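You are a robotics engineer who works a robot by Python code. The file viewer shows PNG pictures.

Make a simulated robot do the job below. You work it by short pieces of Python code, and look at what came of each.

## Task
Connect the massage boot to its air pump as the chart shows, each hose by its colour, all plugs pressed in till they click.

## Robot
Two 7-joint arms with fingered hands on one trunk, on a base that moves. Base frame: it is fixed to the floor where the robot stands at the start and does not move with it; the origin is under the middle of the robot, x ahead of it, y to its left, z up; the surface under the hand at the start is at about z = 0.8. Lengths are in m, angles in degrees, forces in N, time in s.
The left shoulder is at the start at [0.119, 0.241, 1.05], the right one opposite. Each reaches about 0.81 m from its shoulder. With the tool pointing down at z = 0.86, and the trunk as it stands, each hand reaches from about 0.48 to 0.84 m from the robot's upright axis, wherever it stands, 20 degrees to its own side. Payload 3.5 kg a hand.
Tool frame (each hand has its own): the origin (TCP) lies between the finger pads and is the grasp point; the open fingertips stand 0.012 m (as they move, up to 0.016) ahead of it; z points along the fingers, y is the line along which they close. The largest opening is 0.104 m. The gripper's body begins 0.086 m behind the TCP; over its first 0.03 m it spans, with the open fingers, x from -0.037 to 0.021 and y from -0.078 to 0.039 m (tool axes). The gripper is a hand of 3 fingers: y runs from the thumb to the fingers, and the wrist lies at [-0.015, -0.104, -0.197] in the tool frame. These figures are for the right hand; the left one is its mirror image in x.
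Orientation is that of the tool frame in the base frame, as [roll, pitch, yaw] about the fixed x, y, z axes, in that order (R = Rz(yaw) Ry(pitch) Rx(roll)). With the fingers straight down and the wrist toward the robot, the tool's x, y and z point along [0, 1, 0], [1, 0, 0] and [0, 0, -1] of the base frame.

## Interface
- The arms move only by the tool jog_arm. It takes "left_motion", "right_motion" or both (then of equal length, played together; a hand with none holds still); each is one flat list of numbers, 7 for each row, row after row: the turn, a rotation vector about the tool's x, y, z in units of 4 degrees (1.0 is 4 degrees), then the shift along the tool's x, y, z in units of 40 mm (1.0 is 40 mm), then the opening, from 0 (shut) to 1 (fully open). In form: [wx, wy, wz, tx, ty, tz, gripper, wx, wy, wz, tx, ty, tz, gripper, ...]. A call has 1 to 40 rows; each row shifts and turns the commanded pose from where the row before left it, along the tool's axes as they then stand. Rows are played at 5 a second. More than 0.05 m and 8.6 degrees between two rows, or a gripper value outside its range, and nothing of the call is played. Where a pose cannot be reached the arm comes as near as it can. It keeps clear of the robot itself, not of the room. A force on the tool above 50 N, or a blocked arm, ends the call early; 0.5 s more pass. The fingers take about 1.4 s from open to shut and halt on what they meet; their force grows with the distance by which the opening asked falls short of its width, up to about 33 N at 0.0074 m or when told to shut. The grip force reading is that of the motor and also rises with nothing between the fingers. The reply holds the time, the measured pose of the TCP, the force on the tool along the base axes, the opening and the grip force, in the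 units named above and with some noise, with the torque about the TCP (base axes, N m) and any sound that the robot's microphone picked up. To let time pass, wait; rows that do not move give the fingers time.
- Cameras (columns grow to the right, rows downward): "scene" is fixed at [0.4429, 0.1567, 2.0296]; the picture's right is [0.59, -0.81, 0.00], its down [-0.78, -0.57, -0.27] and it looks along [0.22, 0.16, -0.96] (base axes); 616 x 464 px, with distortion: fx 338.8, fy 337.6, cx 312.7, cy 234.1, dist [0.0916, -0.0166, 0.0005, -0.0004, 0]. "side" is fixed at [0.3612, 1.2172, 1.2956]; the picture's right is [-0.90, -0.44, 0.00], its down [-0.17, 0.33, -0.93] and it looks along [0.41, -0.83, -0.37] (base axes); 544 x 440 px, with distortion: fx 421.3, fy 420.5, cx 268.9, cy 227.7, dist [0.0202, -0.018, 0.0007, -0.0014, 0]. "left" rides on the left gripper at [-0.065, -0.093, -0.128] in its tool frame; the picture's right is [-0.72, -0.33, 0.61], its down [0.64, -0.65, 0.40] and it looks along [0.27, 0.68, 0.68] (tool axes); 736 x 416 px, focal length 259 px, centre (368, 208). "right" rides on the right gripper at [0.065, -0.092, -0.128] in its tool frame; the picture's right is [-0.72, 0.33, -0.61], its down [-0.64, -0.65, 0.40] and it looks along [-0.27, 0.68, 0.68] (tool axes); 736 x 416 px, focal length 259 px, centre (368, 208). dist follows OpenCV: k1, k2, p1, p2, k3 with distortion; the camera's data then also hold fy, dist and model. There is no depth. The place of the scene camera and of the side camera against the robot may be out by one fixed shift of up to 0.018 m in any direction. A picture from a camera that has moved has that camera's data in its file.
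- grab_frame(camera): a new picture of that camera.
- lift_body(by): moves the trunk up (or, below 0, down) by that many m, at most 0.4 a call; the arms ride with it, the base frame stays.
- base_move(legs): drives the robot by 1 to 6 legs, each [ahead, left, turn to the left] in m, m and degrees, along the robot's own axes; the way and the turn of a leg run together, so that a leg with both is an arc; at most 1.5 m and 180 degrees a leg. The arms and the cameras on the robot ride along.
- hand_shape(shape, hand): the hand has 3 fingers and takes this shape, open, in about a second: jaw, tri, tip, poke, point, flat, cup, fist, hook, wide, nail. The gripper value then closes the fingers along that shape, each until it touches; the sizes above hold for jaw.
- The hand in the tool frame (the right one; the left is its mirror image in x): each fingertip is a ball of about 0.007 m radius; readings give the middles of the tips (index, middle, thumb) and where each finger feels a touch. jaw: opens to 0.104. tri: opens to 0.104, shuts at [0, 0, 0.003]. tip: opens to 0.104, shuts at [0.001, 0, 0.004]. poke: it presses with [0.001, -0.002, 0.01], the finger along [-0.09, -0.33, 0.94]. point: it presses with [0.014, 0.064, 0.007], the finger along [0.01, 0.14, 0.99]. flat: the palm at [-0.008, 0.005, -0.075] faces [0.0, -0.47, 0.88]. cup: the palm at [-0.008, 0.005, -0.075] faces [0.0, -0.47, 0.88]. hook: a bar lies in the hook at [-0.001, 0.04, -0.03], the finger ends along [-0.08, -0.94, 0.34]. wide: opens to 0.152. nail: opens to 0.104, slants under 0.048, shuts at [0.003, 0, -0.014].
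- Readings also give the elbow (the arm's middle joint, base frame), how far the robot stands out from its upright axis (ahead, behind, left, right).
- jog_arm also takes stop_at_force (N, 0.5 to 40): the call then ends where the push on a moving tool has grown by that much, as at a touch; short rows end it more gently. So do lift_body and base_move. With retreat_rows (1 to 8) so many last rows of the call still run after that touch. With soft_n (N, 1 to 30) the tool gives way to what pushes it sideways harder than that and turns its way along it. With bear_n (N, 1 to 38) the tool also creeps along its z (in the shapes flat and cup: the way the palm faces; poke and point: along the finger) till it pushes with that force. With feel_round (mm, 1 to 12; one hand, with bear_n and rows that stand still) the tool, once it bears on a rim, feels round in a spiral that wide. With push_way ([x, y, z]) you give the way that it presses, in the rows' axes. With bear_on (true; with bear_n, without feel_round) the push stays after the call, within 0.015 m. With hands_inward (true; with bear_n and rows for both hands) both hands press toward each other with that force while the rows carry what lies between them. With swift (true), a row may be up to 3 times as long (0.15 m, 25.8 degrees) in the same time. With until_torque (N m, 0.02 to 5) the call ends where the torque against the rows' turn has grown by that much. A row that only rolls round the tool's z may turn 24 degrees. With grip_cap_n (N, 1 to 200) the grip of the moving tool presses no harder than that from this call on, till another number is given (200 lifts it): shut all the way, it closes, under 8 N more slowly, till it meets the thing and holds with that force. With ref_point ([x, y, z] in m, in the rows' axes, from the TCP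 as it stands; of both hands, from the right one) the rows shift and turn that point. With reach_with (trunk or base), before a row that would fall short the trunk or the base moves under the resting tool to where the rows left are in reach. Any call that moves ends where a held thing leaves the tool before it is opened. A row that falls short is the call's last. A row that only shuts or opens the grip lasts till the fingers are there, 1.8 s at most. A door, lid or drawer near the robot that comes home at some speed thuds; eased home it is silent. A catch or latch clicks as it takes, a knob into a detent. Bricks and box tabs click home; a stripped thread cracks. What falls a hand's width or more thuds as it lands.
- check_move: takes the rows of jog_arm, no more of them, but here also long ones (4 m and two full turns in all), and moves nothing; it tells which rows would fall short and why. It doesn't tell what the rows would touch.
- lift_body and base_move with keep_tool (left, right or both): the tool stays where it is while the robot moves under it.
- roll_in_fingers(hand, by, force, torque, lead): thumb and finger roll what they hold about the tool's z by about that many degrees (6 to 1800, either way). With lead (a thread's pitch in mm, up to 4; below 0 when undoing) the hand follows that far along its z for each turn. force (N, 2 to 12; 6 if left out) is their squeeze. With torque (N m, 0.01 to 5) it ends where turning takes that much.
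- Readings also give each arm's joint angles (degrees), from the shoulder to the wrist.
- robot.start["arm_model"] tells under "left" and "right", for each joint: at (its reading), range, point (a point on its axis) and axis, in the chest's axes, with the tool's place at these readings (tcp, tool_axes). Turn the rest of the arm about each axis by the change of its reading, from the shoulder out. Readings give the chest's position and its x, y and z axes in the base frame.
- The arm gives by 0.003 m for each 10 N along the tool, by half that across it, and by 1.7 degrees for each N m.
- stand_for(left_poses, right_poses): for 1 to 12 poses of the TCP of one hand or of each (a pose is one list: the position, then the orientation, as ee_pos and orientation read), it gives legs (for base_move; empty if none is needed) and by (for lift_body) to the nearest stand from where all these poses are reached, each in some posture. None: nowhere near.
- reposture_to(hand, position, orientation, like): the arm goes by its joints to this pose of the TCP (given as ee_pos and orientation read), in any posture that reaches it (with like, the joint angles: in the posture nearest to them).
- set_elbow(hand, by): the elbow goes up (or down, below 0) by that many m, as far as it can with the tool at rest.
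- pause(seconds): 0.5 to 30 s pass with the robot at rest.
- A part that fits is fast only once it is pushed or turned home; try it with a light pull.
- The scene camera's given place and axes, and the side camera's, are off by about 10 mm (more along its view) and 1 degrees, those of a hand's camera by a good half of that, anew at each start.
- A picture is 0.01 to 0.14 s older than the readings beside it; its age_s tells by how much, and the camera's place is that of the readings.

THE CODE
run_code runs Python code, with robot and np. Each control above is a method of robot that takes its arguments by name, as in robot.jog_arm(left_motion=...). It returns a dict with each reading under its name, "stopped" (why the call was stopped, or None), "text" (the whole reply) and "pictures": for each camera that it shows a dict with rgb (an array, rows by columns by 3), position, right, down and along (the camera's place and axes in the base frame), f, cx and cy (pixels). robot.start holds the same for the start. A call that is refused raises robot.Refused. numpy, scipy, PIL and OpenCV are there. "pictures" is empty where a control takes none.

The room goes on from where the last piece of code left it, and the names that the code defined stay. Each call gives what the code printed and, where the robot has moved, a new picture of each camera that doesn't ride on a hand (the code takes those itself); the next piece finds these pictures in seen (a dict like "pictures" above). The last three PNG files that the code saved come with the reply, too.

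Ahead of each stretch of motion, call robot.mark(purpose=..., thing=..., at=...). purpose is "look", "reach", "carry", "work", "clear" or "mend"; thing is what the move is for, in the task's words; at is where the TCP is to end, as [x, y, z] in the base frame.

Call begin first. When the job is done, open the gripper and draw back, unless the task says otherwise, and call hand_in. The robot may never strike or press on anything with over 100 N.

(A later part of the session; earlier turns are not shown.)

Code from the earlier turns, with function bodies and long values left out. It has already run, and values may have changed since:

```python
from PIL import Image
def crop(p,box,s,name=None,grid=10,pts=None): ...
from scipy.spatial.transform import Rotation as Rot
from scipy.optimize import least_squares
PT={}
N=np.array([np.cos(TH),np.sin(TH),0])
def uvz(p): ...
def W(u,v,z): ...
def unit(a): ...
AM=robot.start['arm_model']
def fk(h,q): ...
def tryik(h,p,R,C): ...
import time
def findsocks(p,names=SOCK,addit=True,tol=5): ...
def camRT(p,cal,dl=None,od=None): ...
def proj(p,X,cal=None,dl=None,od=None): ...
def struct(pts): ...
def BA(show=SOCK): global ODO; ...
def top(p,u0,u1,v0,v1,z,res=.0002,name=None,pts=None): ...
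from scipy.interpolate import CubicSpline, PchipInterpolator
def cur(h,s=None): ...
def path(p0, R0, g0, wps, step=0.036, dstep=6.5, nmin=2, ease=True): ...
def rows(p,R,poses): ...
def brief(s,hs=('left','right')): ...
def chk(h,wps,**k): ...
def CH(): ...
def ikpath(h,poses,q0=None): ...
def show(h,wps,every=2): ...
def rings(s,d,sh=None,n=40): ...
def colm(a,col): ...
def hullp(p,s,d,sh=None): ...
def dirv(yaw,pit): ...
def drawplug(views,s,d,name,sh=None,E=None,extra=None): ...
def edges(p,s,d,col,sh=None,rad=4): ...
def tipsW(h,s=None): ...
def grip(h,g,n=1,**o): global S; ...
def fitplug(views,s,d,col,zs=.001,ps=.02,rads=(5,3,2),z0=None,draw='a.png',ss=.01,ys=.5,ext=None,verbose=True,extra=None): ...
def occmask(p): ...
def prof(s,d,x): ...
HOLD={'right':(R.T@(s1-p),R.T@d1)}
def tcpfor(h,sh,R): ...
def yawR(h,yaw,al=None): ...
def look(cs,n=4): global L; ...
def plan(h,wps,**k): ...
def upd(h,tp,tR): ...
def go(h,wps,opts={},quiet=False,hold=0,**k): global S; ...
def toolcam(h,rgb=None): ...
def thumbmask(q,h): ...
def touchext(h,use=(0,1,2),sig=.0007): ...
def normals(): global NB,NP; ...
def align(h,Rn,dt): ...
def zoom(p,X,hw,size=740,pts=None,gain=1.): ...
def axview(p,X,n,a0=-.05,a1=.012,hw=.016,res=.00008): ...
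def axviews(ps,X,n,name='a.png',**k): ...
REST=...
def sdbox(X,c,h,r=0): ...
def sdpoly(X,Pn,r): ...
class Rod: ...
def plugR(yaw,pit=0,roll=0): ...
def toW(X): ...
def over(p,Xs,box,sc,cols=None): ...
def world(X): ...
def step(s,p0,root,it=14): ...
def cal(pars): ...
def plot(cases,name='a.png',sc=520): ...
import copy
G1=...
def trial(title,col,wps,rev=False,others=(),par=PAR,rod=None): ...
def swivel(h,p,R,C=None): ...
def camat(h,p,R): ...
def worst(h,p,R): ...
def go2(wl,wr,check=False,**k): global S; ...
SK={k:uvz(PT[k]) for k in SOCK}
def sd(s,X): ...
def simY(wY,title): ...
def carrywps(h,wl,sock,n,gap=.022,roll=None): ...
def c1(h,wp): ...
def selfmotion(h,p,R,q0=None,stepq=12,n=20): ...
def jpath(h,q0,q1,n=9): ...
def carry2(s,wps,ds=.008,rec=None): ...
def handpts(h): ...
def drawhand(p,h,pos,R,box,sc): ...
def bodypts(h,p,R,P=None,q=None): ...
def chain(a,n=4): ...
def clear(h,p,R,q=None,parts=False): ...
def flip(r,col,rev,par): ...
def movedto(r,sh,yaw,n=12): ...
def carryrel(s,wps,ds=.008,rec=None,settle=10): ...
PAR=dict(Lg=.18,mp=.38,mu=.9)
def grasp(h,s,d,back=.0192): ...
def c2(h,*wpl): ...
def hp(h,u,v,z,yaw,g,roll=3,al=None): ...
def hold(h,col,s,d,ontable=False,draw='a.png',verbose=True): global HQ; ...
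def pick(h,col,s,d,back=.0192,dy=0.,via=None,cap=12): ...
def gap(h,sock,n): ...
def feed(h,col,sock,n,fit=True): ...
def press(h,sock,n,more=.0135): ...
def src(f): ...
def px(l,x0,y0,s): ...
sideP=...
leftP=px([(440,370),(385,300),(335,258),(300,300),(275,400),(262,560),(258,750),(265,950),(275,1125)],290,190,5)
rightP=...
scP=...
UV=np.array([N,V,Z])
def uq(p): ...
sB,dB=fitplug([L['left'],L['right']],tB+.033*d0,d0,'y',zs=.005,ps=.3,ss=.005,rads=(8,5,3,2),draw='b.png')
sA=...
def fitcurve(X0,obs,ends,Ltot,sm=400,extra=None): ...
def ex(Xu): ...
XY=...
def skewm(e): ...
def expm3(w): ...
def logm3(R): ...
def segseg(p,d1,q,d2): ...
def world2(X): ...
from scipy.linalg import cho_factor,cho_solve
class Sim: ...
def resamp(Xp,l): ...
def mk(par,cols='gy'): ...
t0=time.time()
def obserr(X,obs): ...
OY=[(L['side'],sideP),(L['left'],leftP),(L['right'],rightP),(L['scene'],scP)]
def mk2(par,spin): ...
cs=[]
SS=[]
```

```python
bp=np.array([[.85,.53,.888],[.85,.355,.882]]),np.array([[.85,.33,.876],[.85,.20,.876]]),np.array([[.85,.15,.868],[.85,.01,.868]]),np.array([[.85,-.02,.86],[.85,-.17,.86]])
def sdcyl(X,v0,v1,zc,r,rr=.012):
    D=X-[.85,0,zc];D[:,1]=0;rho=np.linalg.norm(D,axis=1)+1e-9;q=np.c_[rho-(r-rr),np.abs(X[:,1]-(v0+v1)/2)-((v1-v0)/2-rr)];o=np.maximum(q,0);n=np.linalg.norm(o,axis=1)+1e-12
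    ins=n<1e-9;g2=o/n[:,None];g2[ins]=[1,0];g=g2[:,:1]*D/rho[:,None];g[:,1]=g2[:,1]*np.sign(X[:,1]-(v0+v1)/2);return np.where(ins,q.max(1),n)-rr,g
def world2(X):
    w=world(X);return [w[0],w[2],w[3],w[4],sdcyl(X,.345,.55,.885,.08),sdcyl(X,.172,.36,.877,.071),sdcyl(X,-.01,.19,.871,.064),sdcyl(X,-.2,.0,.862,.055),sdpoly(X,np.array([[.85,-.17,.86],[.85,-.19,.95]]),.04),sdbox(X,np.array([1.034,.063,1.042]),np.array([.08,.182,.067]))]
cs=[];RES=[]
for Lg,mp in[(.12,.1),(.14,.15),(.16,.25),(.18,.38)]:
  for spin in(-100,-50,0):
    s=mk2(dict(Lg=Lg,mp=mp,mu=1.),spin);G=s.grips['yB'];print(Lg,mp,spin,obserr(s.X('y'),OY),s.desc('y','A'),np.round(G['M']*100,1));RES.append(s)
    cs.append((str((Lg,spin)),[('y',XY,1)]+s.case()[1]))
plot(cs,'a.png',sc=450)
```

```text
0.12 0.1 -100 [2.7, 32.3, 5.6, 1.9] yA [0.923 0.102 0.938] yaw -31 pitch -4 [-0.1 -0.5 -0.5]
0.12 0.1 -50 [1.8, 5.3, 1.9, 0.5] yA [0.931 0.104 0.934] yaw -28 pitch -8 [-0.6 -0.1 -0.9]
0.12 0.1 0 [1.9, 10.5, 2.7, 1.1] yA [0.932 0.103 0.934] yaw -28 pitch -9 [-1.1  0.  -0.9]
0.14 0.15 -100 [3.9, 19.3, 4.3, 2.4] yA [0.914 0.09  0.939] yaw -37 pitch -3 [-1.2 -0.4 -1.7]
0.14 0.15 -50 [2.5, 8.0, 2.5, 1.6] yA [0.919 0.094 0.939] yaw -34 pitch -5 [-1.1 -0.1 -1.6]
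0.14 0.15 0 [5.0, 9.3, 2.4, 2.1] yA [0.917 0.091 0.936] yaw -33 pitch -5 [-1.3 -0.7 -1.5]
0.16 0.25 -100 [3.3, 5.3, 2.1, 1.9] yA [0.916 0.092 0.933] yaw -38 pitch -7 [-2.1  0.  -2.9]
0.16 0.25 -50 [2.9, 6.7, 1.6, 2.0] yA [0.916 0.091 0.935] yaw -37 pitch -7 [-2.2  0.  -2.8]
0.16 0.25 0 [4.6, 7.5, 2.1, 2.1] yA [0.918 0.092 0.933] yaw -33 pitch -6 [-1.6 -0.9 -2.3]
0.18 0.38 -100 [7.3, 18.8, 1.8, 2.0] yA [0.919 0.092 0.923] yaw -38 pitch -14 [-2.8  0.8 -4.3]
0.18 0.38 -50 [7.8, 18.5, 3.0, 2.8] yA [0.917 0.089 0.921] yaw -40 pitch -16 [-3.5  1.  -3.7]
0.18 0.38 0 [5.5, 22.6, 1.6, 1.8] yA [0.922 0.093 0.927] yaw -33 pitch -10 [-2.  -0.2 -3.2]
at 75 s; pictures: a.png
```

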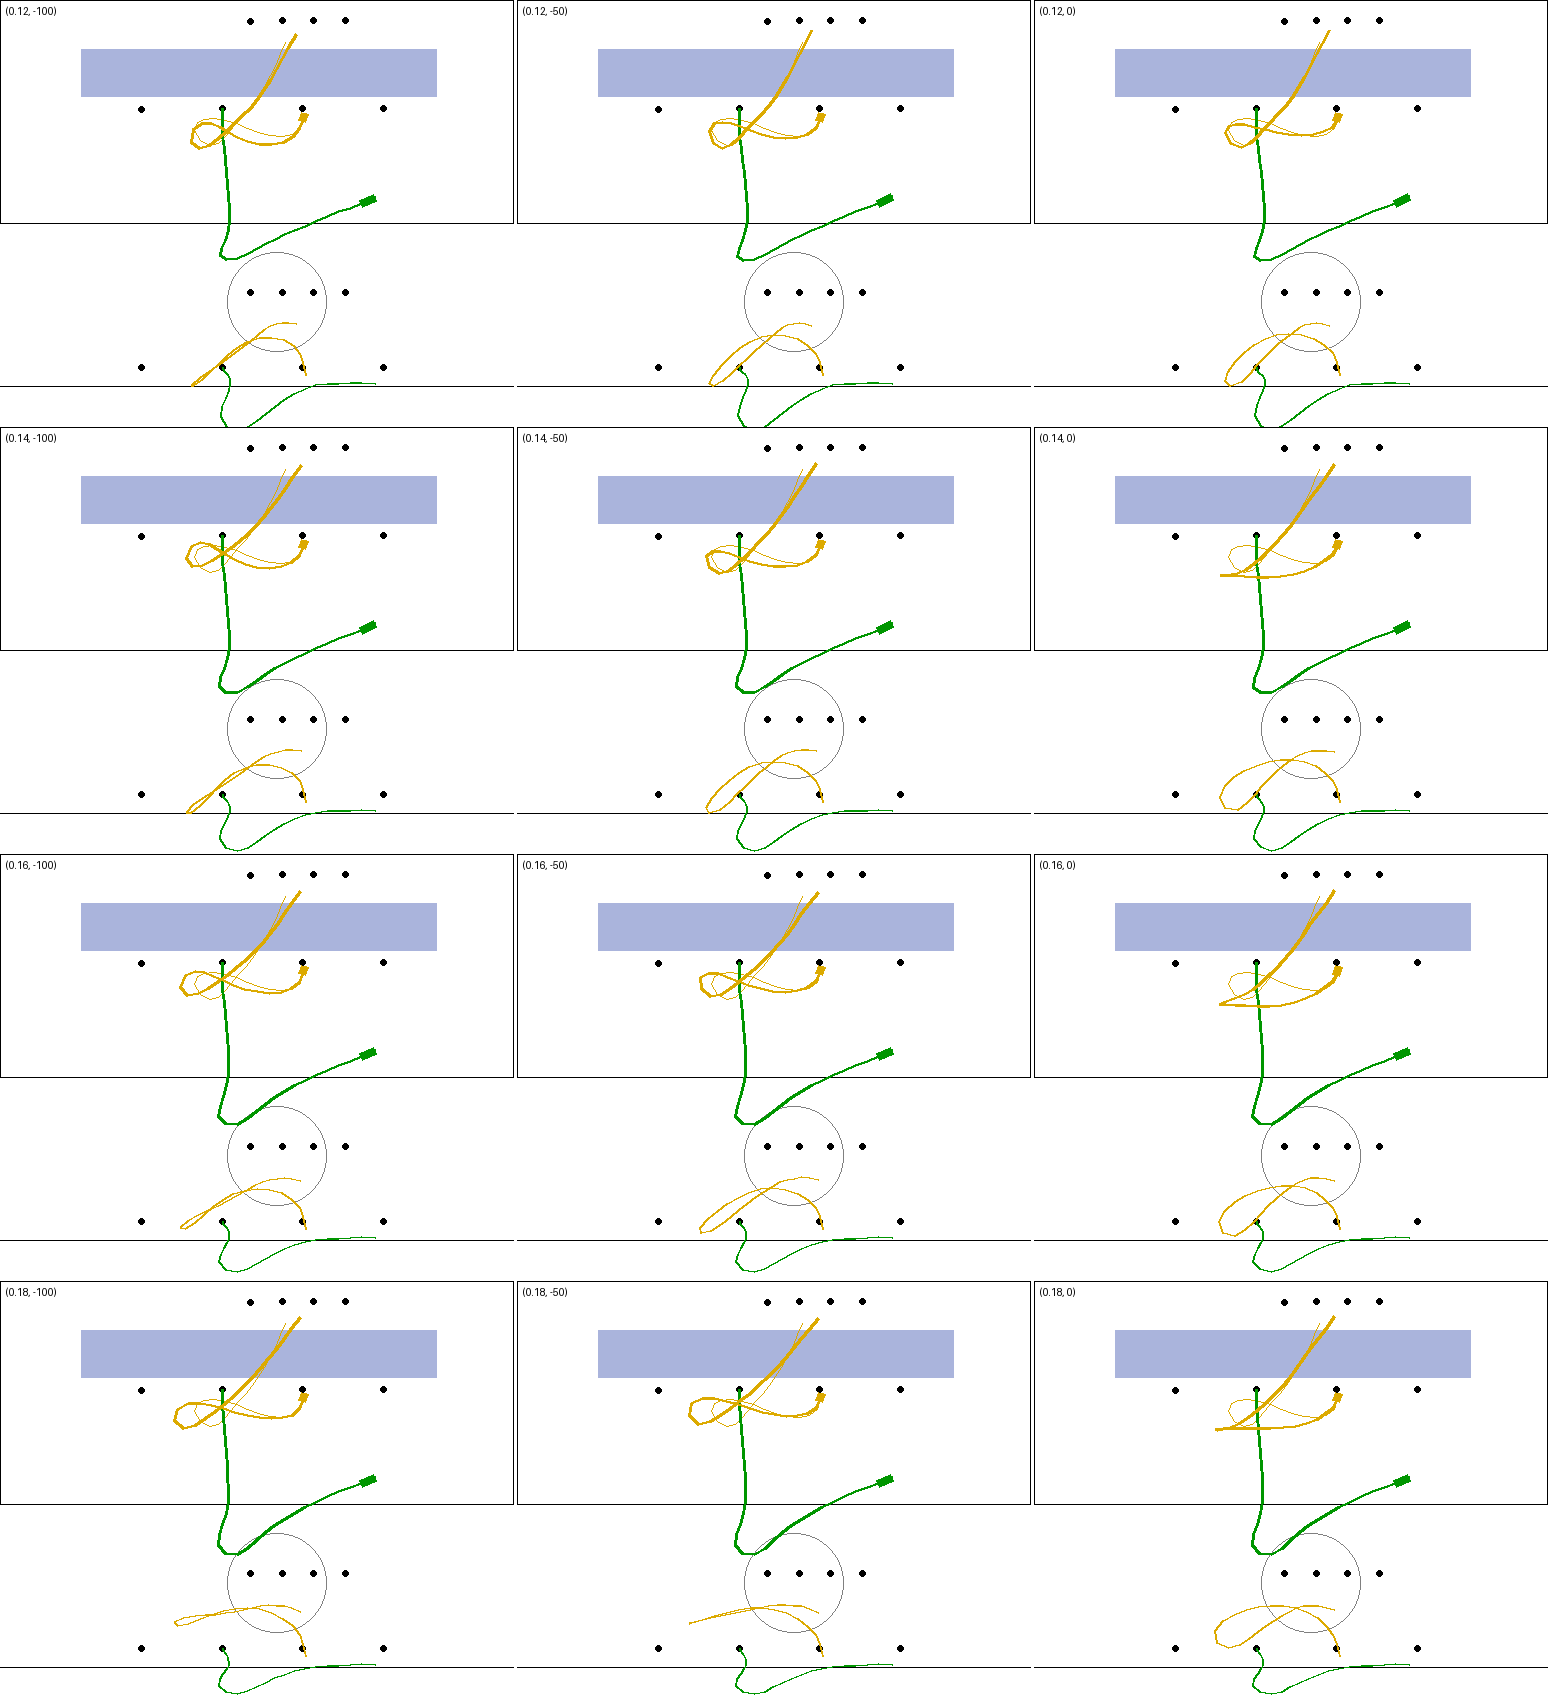

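```python
def addrods(s,cols,par):
    n=Sim(s.cols+list(cols),**par);k=s.nr;n.p[:k]=s.p;n.R[:k]=s.R;n.grips=copy.deepcopy(s.grips);return n
PS=[dict(Lg=.13,mp=.2,mu=1.),dict(Lg=.15,mp=.3,mu=1.),dict(Lg=.17,mp=.38,mu=1.)]
t0=time.time();B0=[]
for par in PS:
    s=addrods(mk2(par,-50),'r',par);s.settle(10);B0.append(s);print(obserr(s.X('y'),OY),s.desc('y','A'),s.desc('r','A'),s.desc('r','B'))
print(time.time()-t0)
cs=[];OUT={}
for nm,wp in[('short',[(.715,.085,.825,-14,-45)]),('near',[(.66,.12,.83,-25,-40),(.62,.14,.818,-30,-30)]),('near2',[(.67,.10,.84,-30,-40),(.60,.11,.818,-50,-20)])]:
    for i,b in enumerate(B0):
        s=copy.deepcopy(b);s.move('yB',wp,hinge=.02);a=s.X('y').copy();M=s.log[-1,3:6];del s.grips['yB'];s.settle(150);print(nm,i,M.round(1),s.desc('y','A'),s.desc('y','B'));OUT[nm,i]=s
        cs.append((nm+str(i),[('y',a,1)]+s.case()[1]))
plot(cs,'a.png');print(time.time()-t0)
```

```text
[1.7, 5.2, 1.1, 0.5] yA [0.931 0.106 0.922] yaw -28 pitch -16 rA [ 0.618 -0.28   0.809] yaw -98 pitch 0 rB [ 0.557 -0.245  0.809] yaw -92 pitch 0
[2.7, 5.8, 1.3, 0.8] yA [0.929 0.103 0.923] yaw -29 pitch -16 rA [ 0.618 -0.28   0.809] yaw -98 pitch 0 rB [ 0.557 -0.245  0.809] yaw -92 pitch 0
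[4.8, 13.2, 2.1, 2.4] yA [0.918 0.092 0.921] yaw -38 pitch -16 rA [ 0.618 -0.28   0.809] yaw -98 pitch 0 rB [ 0.557 -0.245  0.809] yaw -92 pitch 0
7.872752666473389
short 0 [ 0.7 -0.9 -0.5] yA [0.921 0.097 0.924] yaw -31 pitch -14 yB [ 0.714 -0.013  0.809] yaw -91 pitch 1
short 1 [ 1.6 -0.7 -1.6] yA [0.921 0.096 0.923] yaw -31 pitch -14 yB [ 0.711 -0.013  0.808] yaw -93 pitch -1
short 2 [ 0.1  0.4 -5.4] yA [0.914 0.088 0.925] yaw -37 pitch -13 yB [0.705 0.002 0.808] yaw -99 pitch -10
near 0 [ 1.2 -0.7 -0.4] yA [0.922 0.1   0.925] yaw -31 pitch -14 yB [0.533 0.045 0.809] yaw -131 pitch 1
near 1 [ 2.8 -0.8 -1.8] yA [0.915 0.094 0.926] yaw -33 pitch -9 yB [0.522 0.09  0.808] yaw -123 pitch -2
near 2 [-3.6  1.8 -5.1] yA [0.908 0.086 0.927] yaw -39 pitch -12 yB [0.611 0.049 0.808] yaw -124 pitch -10
near2 0 [ 0.8 -0.6 -1.7] yA [0.918 0.096 0.925] yaw -33 pitch -14 yB [0.517 0.089 0.809] yaw -139 pitch 0
near2 1 [ 1.6 -0.5 -3.7] yA [0.913 0.091 0.925] yaw -36 pitch -14 yB [0.524 0.095 0.808] yaw -140 pitch -1
near2 2 [ 0.8  0.1 -7.3] yA [0.91  0.087 0.924] yaw -39 pitch -15 yB [0.55  0.063 0.808] yaw -134 pitch -5
70.69967484474182
at 75 s; pictures: a.png
```

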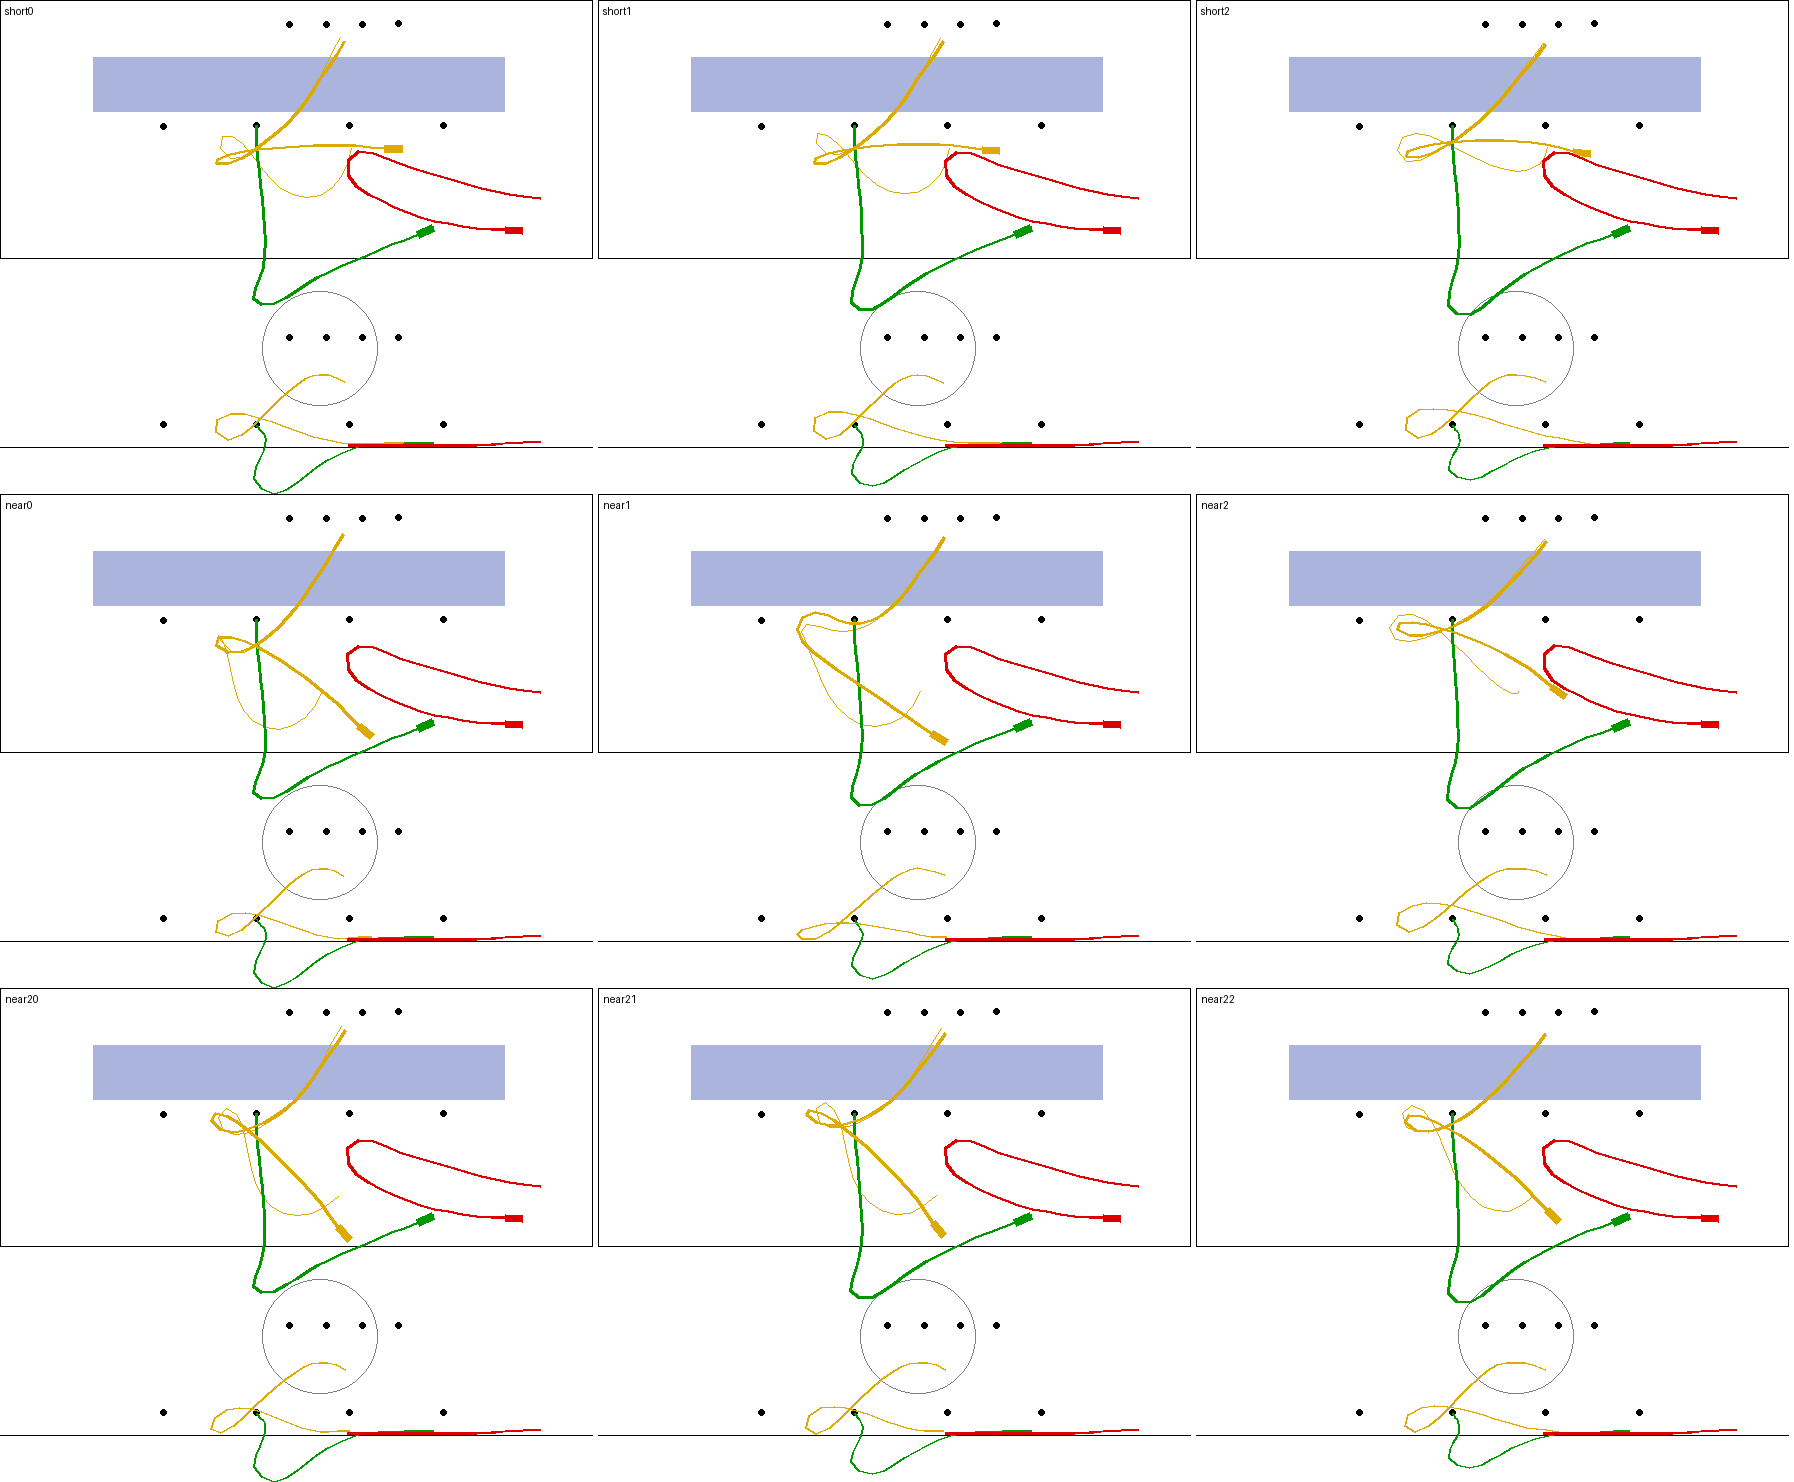

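```python
cs=[]
for nm,wp in[('here',[(.735,.08,.822,-14,-52)]),('along',[(.735,.06,.826,-30,-50),(.728,.02,.816,-55,-25)]),('along2',[(.735,.06,.826,-35,-50),(.728,0.,.812,-70,-12)])]:
    for i,b in enumerate(B0):
        s=copy.deepcopy(b);s.move('yB',wp,hinge=.02);a=s.X('y').copy();M=s.log[-1,3:6];d0=s.desc('y','B');del s.grips['yB'];s.settle(150);print(nm,i,M.round(1),d0,'->',s.desc('y','A'),s.desc('y','B'));OUT[nm,i]=s
        cs.append((nm+str(i),[('y',a,1)]+s.case()[1]))
plot(cs,'a.png')
C=CH()
for yaw in(-20,-40,-55,-70):
    p,R,_=hp('left',.72,.03,.835,yaw,0);b=tryik('left',p,R,C);print('left',yaw,round(b[0]),b[1].round(),uvz(b[2][5]))
for u,v,yaw in[(.725,.01,-90),(.725,.01,-100),(.64,.02,-105),(.56,.07,-125)]:
    p,R,_=hp('right',u,v,.812,yaw,0,al=3);b=tryik('right',p,R,C);print('right',u,v,yaw,round(b[0]),b[1].round(),uvz(b[2][3]),worst('right',p,R))
print(AM['right']['range'])
```

```text
here 0 [ 0.7 -0.4 -0.7] yB [0.735 0.08  0.821] yaw -14 pitch -40 -> yA [0.924 0.1   0.924] yaw -29 pitch -14 yB [ 0.708 -0.015  0.809] yaw -92 pitch -0
here 1 [ 1.5 -0.6 -1.6] yB [0.735 0.079 0.821] yaw -14 pitch -34 -> yA [0.922 0.096 0.923] yaw -31 pitch -14 yB [ 0.705 -0.013  0.808] yaw -95 pitch -2
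here 2 [ 0.9  0.1 -4.9] yB [0.735 0.08  0.821] yaw -16 pitch -54 -> yA [0.914 0.089 0.926] yaw -36 pitch -12 yB [0.712 0.    0.808] yaw -96 pitch -10
along 0 [ 0.5 -0.3 -1.3] yB [0.728 0.02  0.816] yaw -55 pitch -17 -> yA [0.918 0.096 0.927] yaw -31 pitch -12 yB [ 0.708 -0.004  0.808] yaw -96 pitch -1
along 1 [ 0.9 -0.4 -1.8] yB [0.728 0.02  0.815] yaw -55 pitch -15 -> yA [0.918 0.094 0.924] yaw -32 pitch -13 yB [ 0.707 -0.007  0.808] yaw -96 pitch -2
along 2 [ 1.4 -0.3 -3.6] yB [0.728 0.02  0.815] yaw -56 pitch -16 -> yA [0.913 0.089 0.925] yaw -37 pitch -13 yB [ 0.707 -0.003  0.808] yaw -96 pitch -8
along2 0 [ 0.3 -0.1 -1.1] yB [ 0.728 -0.     0.812] yaw -70 pitch -10 -> yA [0.921 0.098 0.928] yaw -30 pitch -12 yB [ 0.718 -0.005  0.808] yaw -92 pitch -1
along2 1 [ 0.6 -0.1 -1.7] yB [ 0.728 -0.     0.811] yaw -70 pitch -9 -> yA [0.917 0.093 0.925] yaw -33 pitch -12 yB [ 0.717 -0.006  0.808] yaw -94 pitch -2
along2 2 [ 0.8 -0.  -2.6] yB [ 0.728 -0.     0.811] yaw -71 pitch -11 -> yA [0.912 0.089 0.927] yaw -36 pitch -11 yB [ 0.723 -0.006  0.808] yaw -92 pitch -8
left -20 36 [ 35.  13. -55.  93.  52. -62. -55.] [0.7217 0.1512 1.0231]
left -40 36 [ 45.  13. -62.  83.  73. -65. -78.] [0.763  0.1433 1.0231]
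left -55 33 [ 53.  10. -69.  72.  87. -69. -95.] [0.7909 0.1283 1.0231]
left -70 -254 [103. -23. 147.  79.  81.  71.  -5.] [0.8578 0.3093 1.0599]
right 0.725 0.01 -90 33 [ 17.  19. -51. 111.  -9. -77.  46.] [ 0.4127 -0.1898  0.969 ] (np.float64(32.88723764317491), np.float64(-0.2564809724582596))
right 0.725 0.01 -100 34 [ 12.  11. -45. 109. -19. -81.  48.] [ 0.397  -0.1485  0.9565] (np.float64(34.16012180569851), np.float64(-0.23960317275913814))
right 0.64 0.02 -105 24 [ -8.   6. -42. 120. -36. -80.  45.] [ 0.2981 -0.1064  0.9535] (np.float64(23.78879036511772), np.float64(-0.23296467950056654))
right 0.56 0.07 -125 18 [-21.  -5. -52. 115. -62. -88.  66.] [ 0.2415 -0.0366  0.9766] (np.float64(17.780089967496465), np.float64(-0.14677477294112173))
[[-66.0, 170.0], [-23.0, 147.0], [-147.0, 147.0], [2.0, 144.0], [-164.0, 164.0], [-115.0, 115.0], [-172.0, 172.0]]
at 75 s; pictures: a.png
```

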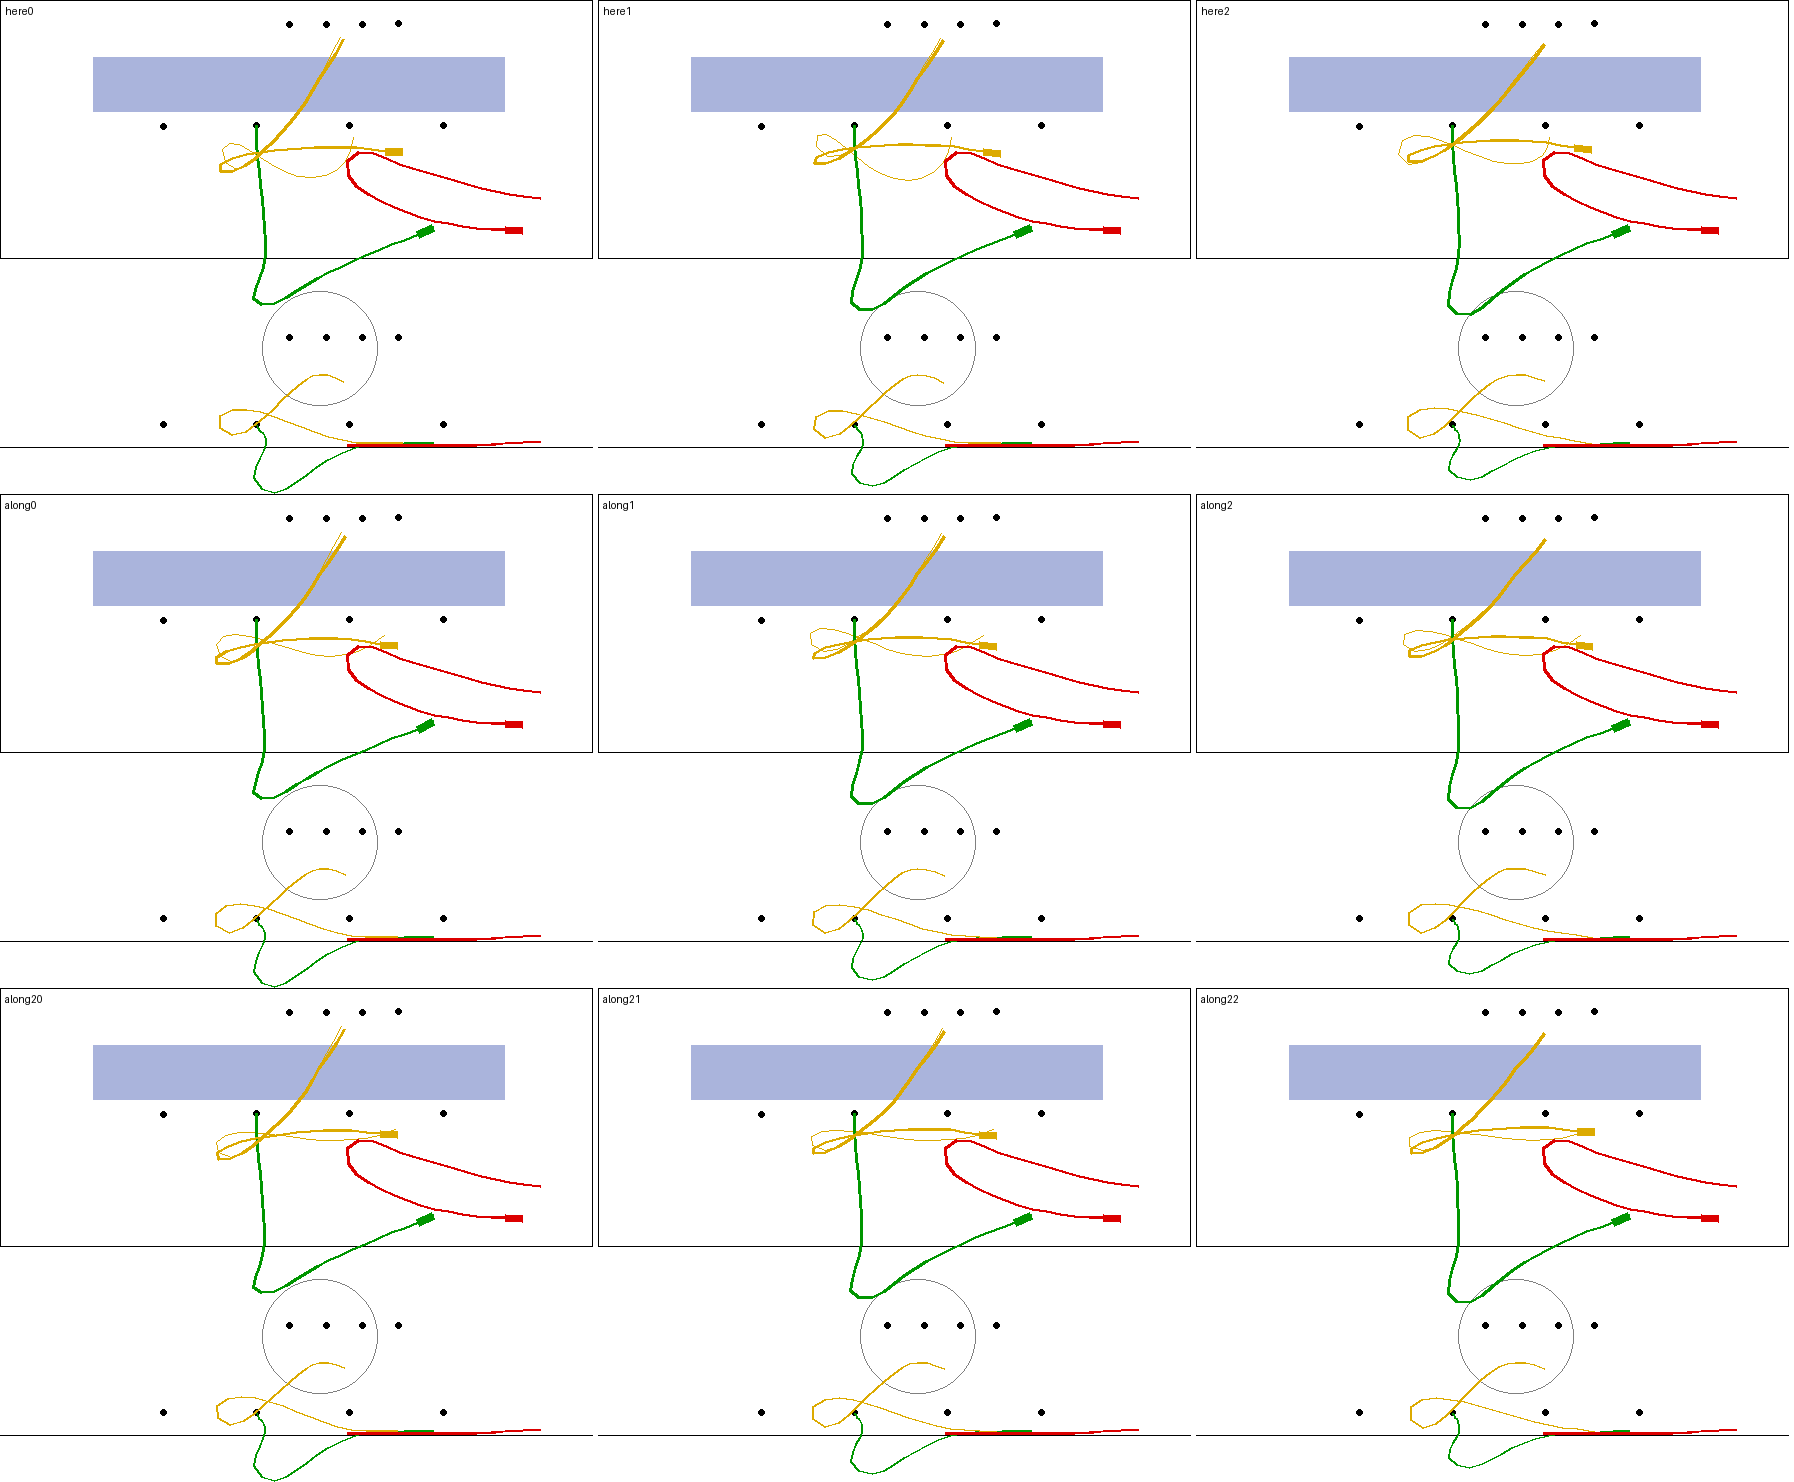

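```python
cs=[]
for nm,wp in[('in',[(.70,.06,.83,-35,-45),(.665,.025,.820,-55,-35)]),('in2',[(.71,.05,.83,-35,-45),(.68,.02,.820,-50,-35)])]:
    for i,b in enumerate(B0):
        s=copy.deepcopy(b);s.move('yB',wp,hinge=.3);a=s.X('y').copy();M=s.log[-1,3:6];d0=s.desc('y','B');del s.grips['yB'];s.settle(150);print(nm,i,M.round(1),d0,'->',s.desc('y','A'),s.desc('y','B'));OUT[nm,i]=s
        cs.append((nm+str(i),[('y',a,1)]+s.case()[1]))
plot(cs,'a.png')
p,R=cur('left');HOLD['left']=(R.T@(sB-p),R.T@dB);print(HOLD['left'])
```

```text
in 0 [ 0.4 -1.  -2.2] yB [0.665 0.025 0.819] yaw -56 pitch -33 -> yA [0.925 0.101 0.926] yaw -29 pitch -14 yB [0.639 0.001 0.808] yaw -110 pitch -1
in 1 [ 0.8 -1.5 -3.7] yB [0.665 0.025 0.819] yaw -56 pitch -32 -> yA [0.922 0.096 0.924] yaw -31 pitch -14 yB [0.633 0.004 0.808] yaw -113 pitch -3
in 2 [ 1.1 -1.7 -5.3] yB [0.665 0.025 0.819] yaw -56 pitch -32 -> yA [0.916 0.092 0.928] yaw -35 pitch -12 yB [0.639 0.    0.808] yaw -110 pitch -6
in2 0 [ 0.4 -1.1 -2.4] yB [0.68  0.02  0.819] yaw -51 pitch -33 -> yA [0.925 0.101 0.926] yaw -29 pitch -14 yB [ 0.654 -0.004  0.808] yaw -106 pitch -1
in2 1 [ 0.8 -1.6 -4. ] yB [0.68  0.02  0.819] yaw -51 pitch -32 -> yA [0.922 0.097 0.924] yaw -31 pitch -14 yB [ 0.648 -0.003  0.808] yaw -109 pitch -2
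in2 2 [ 1.1 -1.7 -5.3] yB [0.68  0.02  0.819] yaw -51 pitch -32 -> yA [0.916 0.093 0.929] yaw -34 pitch -11 yB [ 0.653 -0.004  0.808] yaw -107 pitch -6
(array([ 0.0015, -0.0004,  0.0259]), array([0.2654, 0.093 , 0.9597]))
at 75 s; pictures: a.png
```

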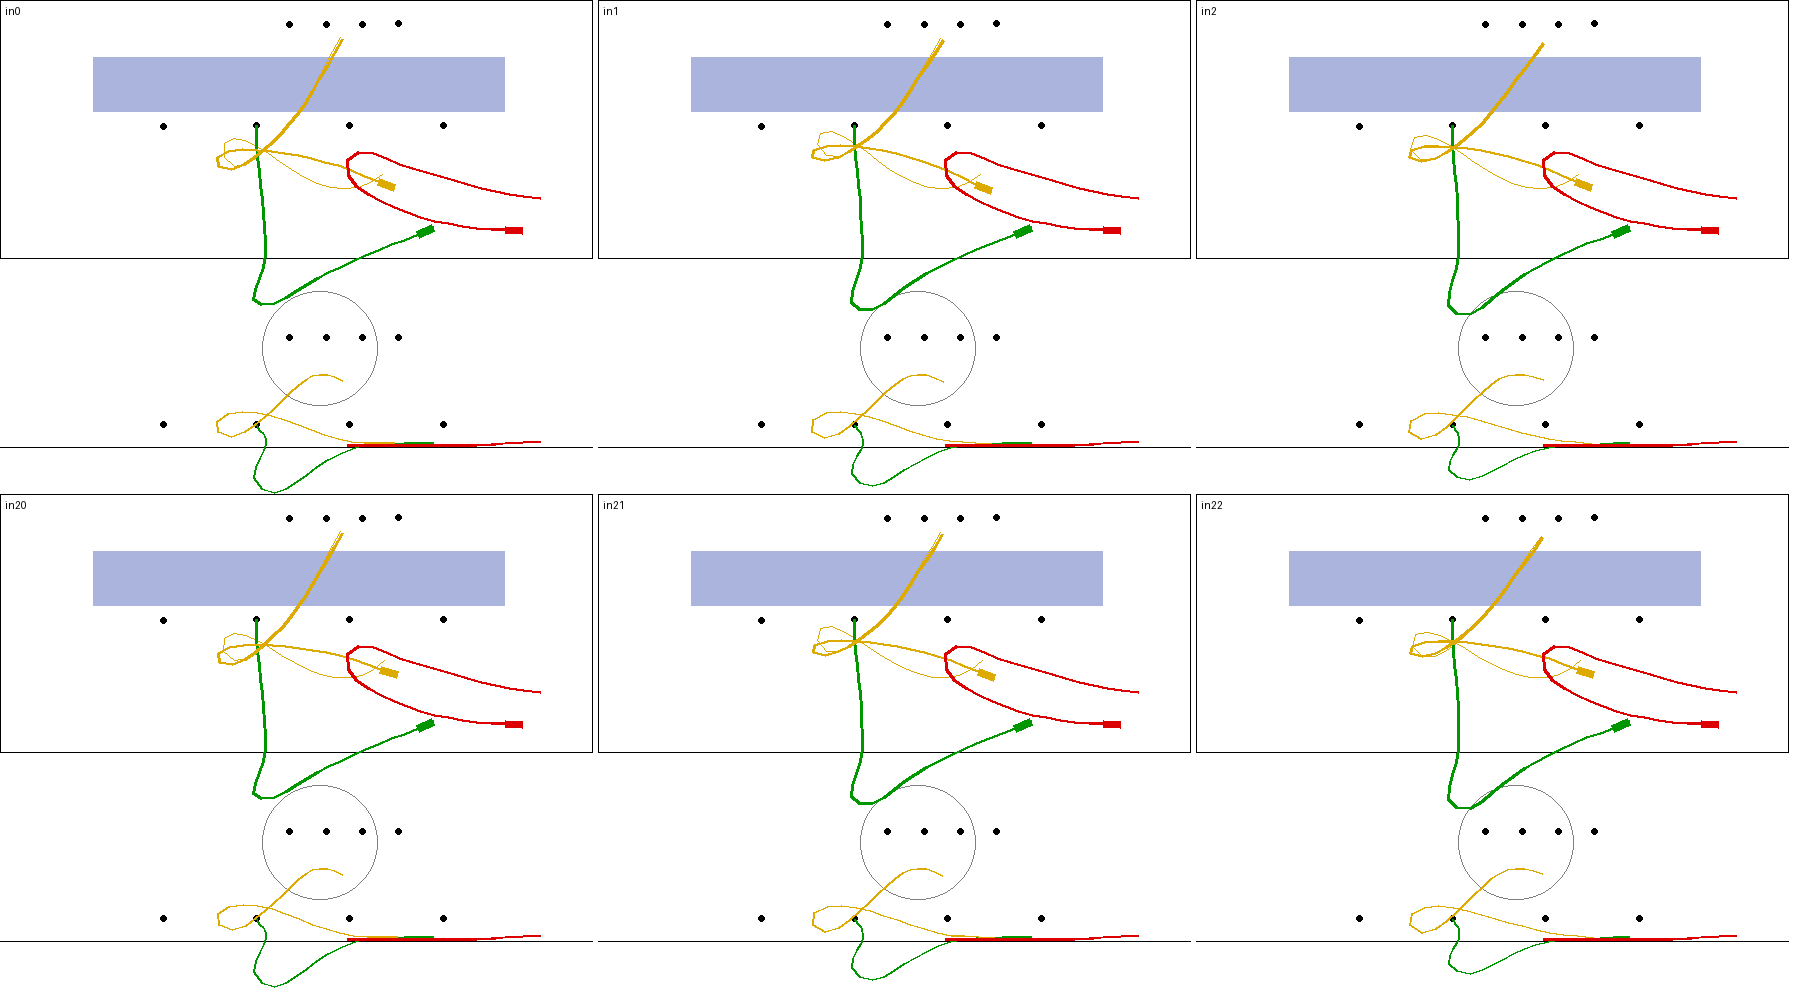

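```python
h='left'
def wpsh(h,u,v,z,yaw,al,g=0,roll=3):
    R=hp(h,0,0,0,yaw,0,roll,al)[1];return (tcpfor(h,W(u,v,z),R),R,g)
w1=[wpsh(h,.728,.074,.834,-6,19),wpsh(h,.695,.045,.834,-26,28),wpsh(h,.672,.022,.819,-40,34)]
for w in w1: print(uvz(w[0]),uvz(w[1]@HOLD[h][1]))
c1(h,w1);show(h,w1,3)
ims=[]
for u,v,z,yaw in[(.76,.25,.99,-20),(.68,.22,.95,-10),(.78,.24,.99,-5),(.66,.2,.94,-25)]:
    p,R,_=hp(h,u,v,z,yaw,0,al=12);q=camat(h,p,R);print(u,v,z,yaw,proj(q,np.array([PT['calf'],PT['calf']-.04*N,W(.83,.16,.936),W(.64,0,.81)])).round().tolist(),np.linalg.norm(q['position']-PT['calf']).round(3),round(tryik(h,p,R,CH())[0]))
Image.fromarray(L['left']['rgb']).save('a.png')
```

```text
[0.7183 0.0759 0.858 ] [ 0.546 -0.194 -0.815]
[0.6833 0.0516 0.8562] [ 0.5582 -0.4177 -0.7169]
[0.6604 0.0326 0.8396] [ 0.4981 -0.5835 -0.6414]
9 every row is in reach
1 [0.7323 0.0805 0.8542] [ 25.  18. -47. 108.  36. -65. -37.] e 0.000 m 36 elbow [0.5458 0.4276 0.9829]
4 [0.6967 0.0623 0.8574] [ 29.  23. -57. 111.  42. -58. -46.] e 0.000 m 33 elbow [0.5612 0.4481 0.9958]
7 [0.6692 0.0402 0.8483] [ 33.  24. -65. 109.  51. -50. -64.] e 0.000 m 35 elbow [0.574  0.4519 1.0046]
9 [0.6604 0.0326 0.8396] [ 34.  24. -68. 106.  55. -47. -72.] e 0.000 m 38 elbow [0.5764 0.45   1.0056]
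0.76 0.25 0.99 -20 [[397.0, 222.0], [410.0, 197.0], [340.0, 287.0], [414.0, 146.0]] 0.386 30
0.68 0.22 0.95 -10 [[363.0, 257.0], [379.0, 233.0], [278.0, 343.0], [400.0, 164.0]] 0.359 10
0.78 0.24 0.99 -5 [[426.0, 189.0], [445.0, 165.0], [358.0, 251.0], [461.0, 104.0]] 0.367 27
0.66 0.2 0.94 -25 [[352.0, 311.0], [365.0, 281.0], [260.0, 441.0], [375.0, 208.0]] 0.344 14
at 75 s; pictures: scene, side, a.png
```

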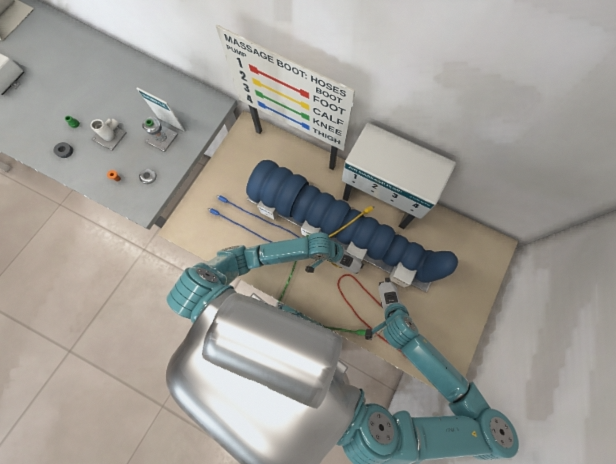

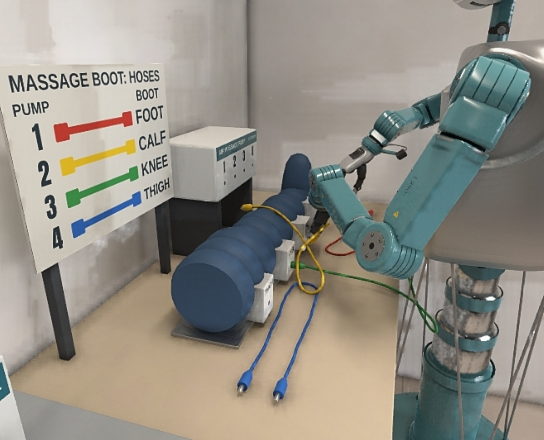

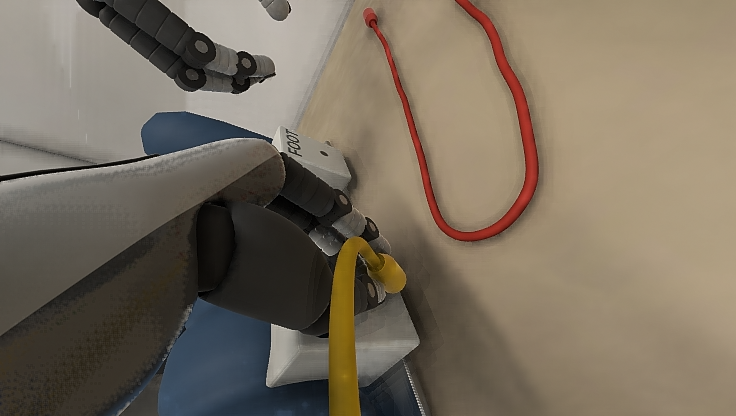

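```python
robot.mark(purpose='mend',thing='yellow hose plug',at=[float(x) for x in w1[-1][0]])
go(h,w1,step=.02,dstep=6)
w2=[hp(h,.662,.036,.875,-40,.35,al=30),hp(h,.715,.125,.975,-24,.35,al=18),hp(h,.78,.24,.995,-8,.3,al=12)]
robot.mark(purpose='clear',thing='yellow hose plug',at=[float(x) for x in w2[-1][0]])
grip(h,.33)
go(h,w2)
look(['scene','side','left','right'])
top(L['scene'],.42,1.02,-.35,.72,.81,res=.001,name='a.png')
crop(L['side'],(220,170,440,340),5,'b.png',grid=20)
im=Image.new('RGB',(1104,1248));im.paste(Image.fromarray(L['left']['rgb']).resize((1104,624),Image.BICUBIC),(0,0));im.paste(Image.fromarray(L['right']['rgb']).resize((1104,624),Image.BICUBIC),(0,624));im.save('c.png')
```

```text
t 78.0 stopped stopped in row 10 (left hand): the held thing left the tool; the commanded pose is now the measured one
left uvz [0.66   0.0355 0.838 ] rpy [176.3, -33.9, -29.9] F(uvz) [-0.2  0.3 -1.2] w 0.0001 gf 5.9 
   tips [[-0.0061, 0.0031, 0.0049], [0.011, 0.004, 0.0042], [0.0005, -0.0074, 0.0041]] q [26.9, 20.8, -59.1, 106.5, 53.9, -53.4, -77.6] elbow [0.5522 0.4391 0.9869]
  > left joints allow a turn about the tool's z of: [190.0, -70.0]
  > stopped in row 10 (left hand): the held thing left the tool; the commanded pose is now the measured one
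   err [-0.0005  0.0029 -0.0016] [-0.04  0.07 -0.32]
t 79.5 stopped None
left uvz [0.66   0.0355 0.838 ] rpy [176.3, -33.9, -29.9] F(uvz) [ 0.6 -0.6  0.7] w 0.0331 gf 0.2 
   tips [[-0.006, 0.0243, 0.0045], [0.0116, 0.024, 0.0042], [0.0001, -0.0251, 0.0026]] q [26.9, 20.8, -59.1, 106.5, 53.9, -53.4, -77.6] elbow [0.5522 0.4391 0.9869]
  > left_mean force: [0.32, -0.21, 0.06]
  > right_mean force: [-0.14, -0.23, -0.04]
  > left joints allow a turn about the tool's z of: [190.0, -70.0]
t 82.3 stopped None
left uvz [0.7797 0.2371 0.9965] rpy [176.8, -12.0, 0.9] F(uvz) [-0.   0.5 -0.1] w 0.032 gf 0.0 
   tips [[-0.0062, 0.0231, 0.0038], [0.011, 0.0233, 0.0037], [0.0001, -0.024, 0.0026]] q [38.8, 41.5, -28.8, 115.7, 78.7, -81.2, -46.2] elbow [0.5959 0.5382 1.0709]
  > left joints allow a turn about the tool's z of: [170.0, -130.0]
   err [-0.0003 -0.0029  0.0015] [-0.13 -0.02 -0.12]
at 82 s; pictures: scene, side, a.png, b.png, c.png
```

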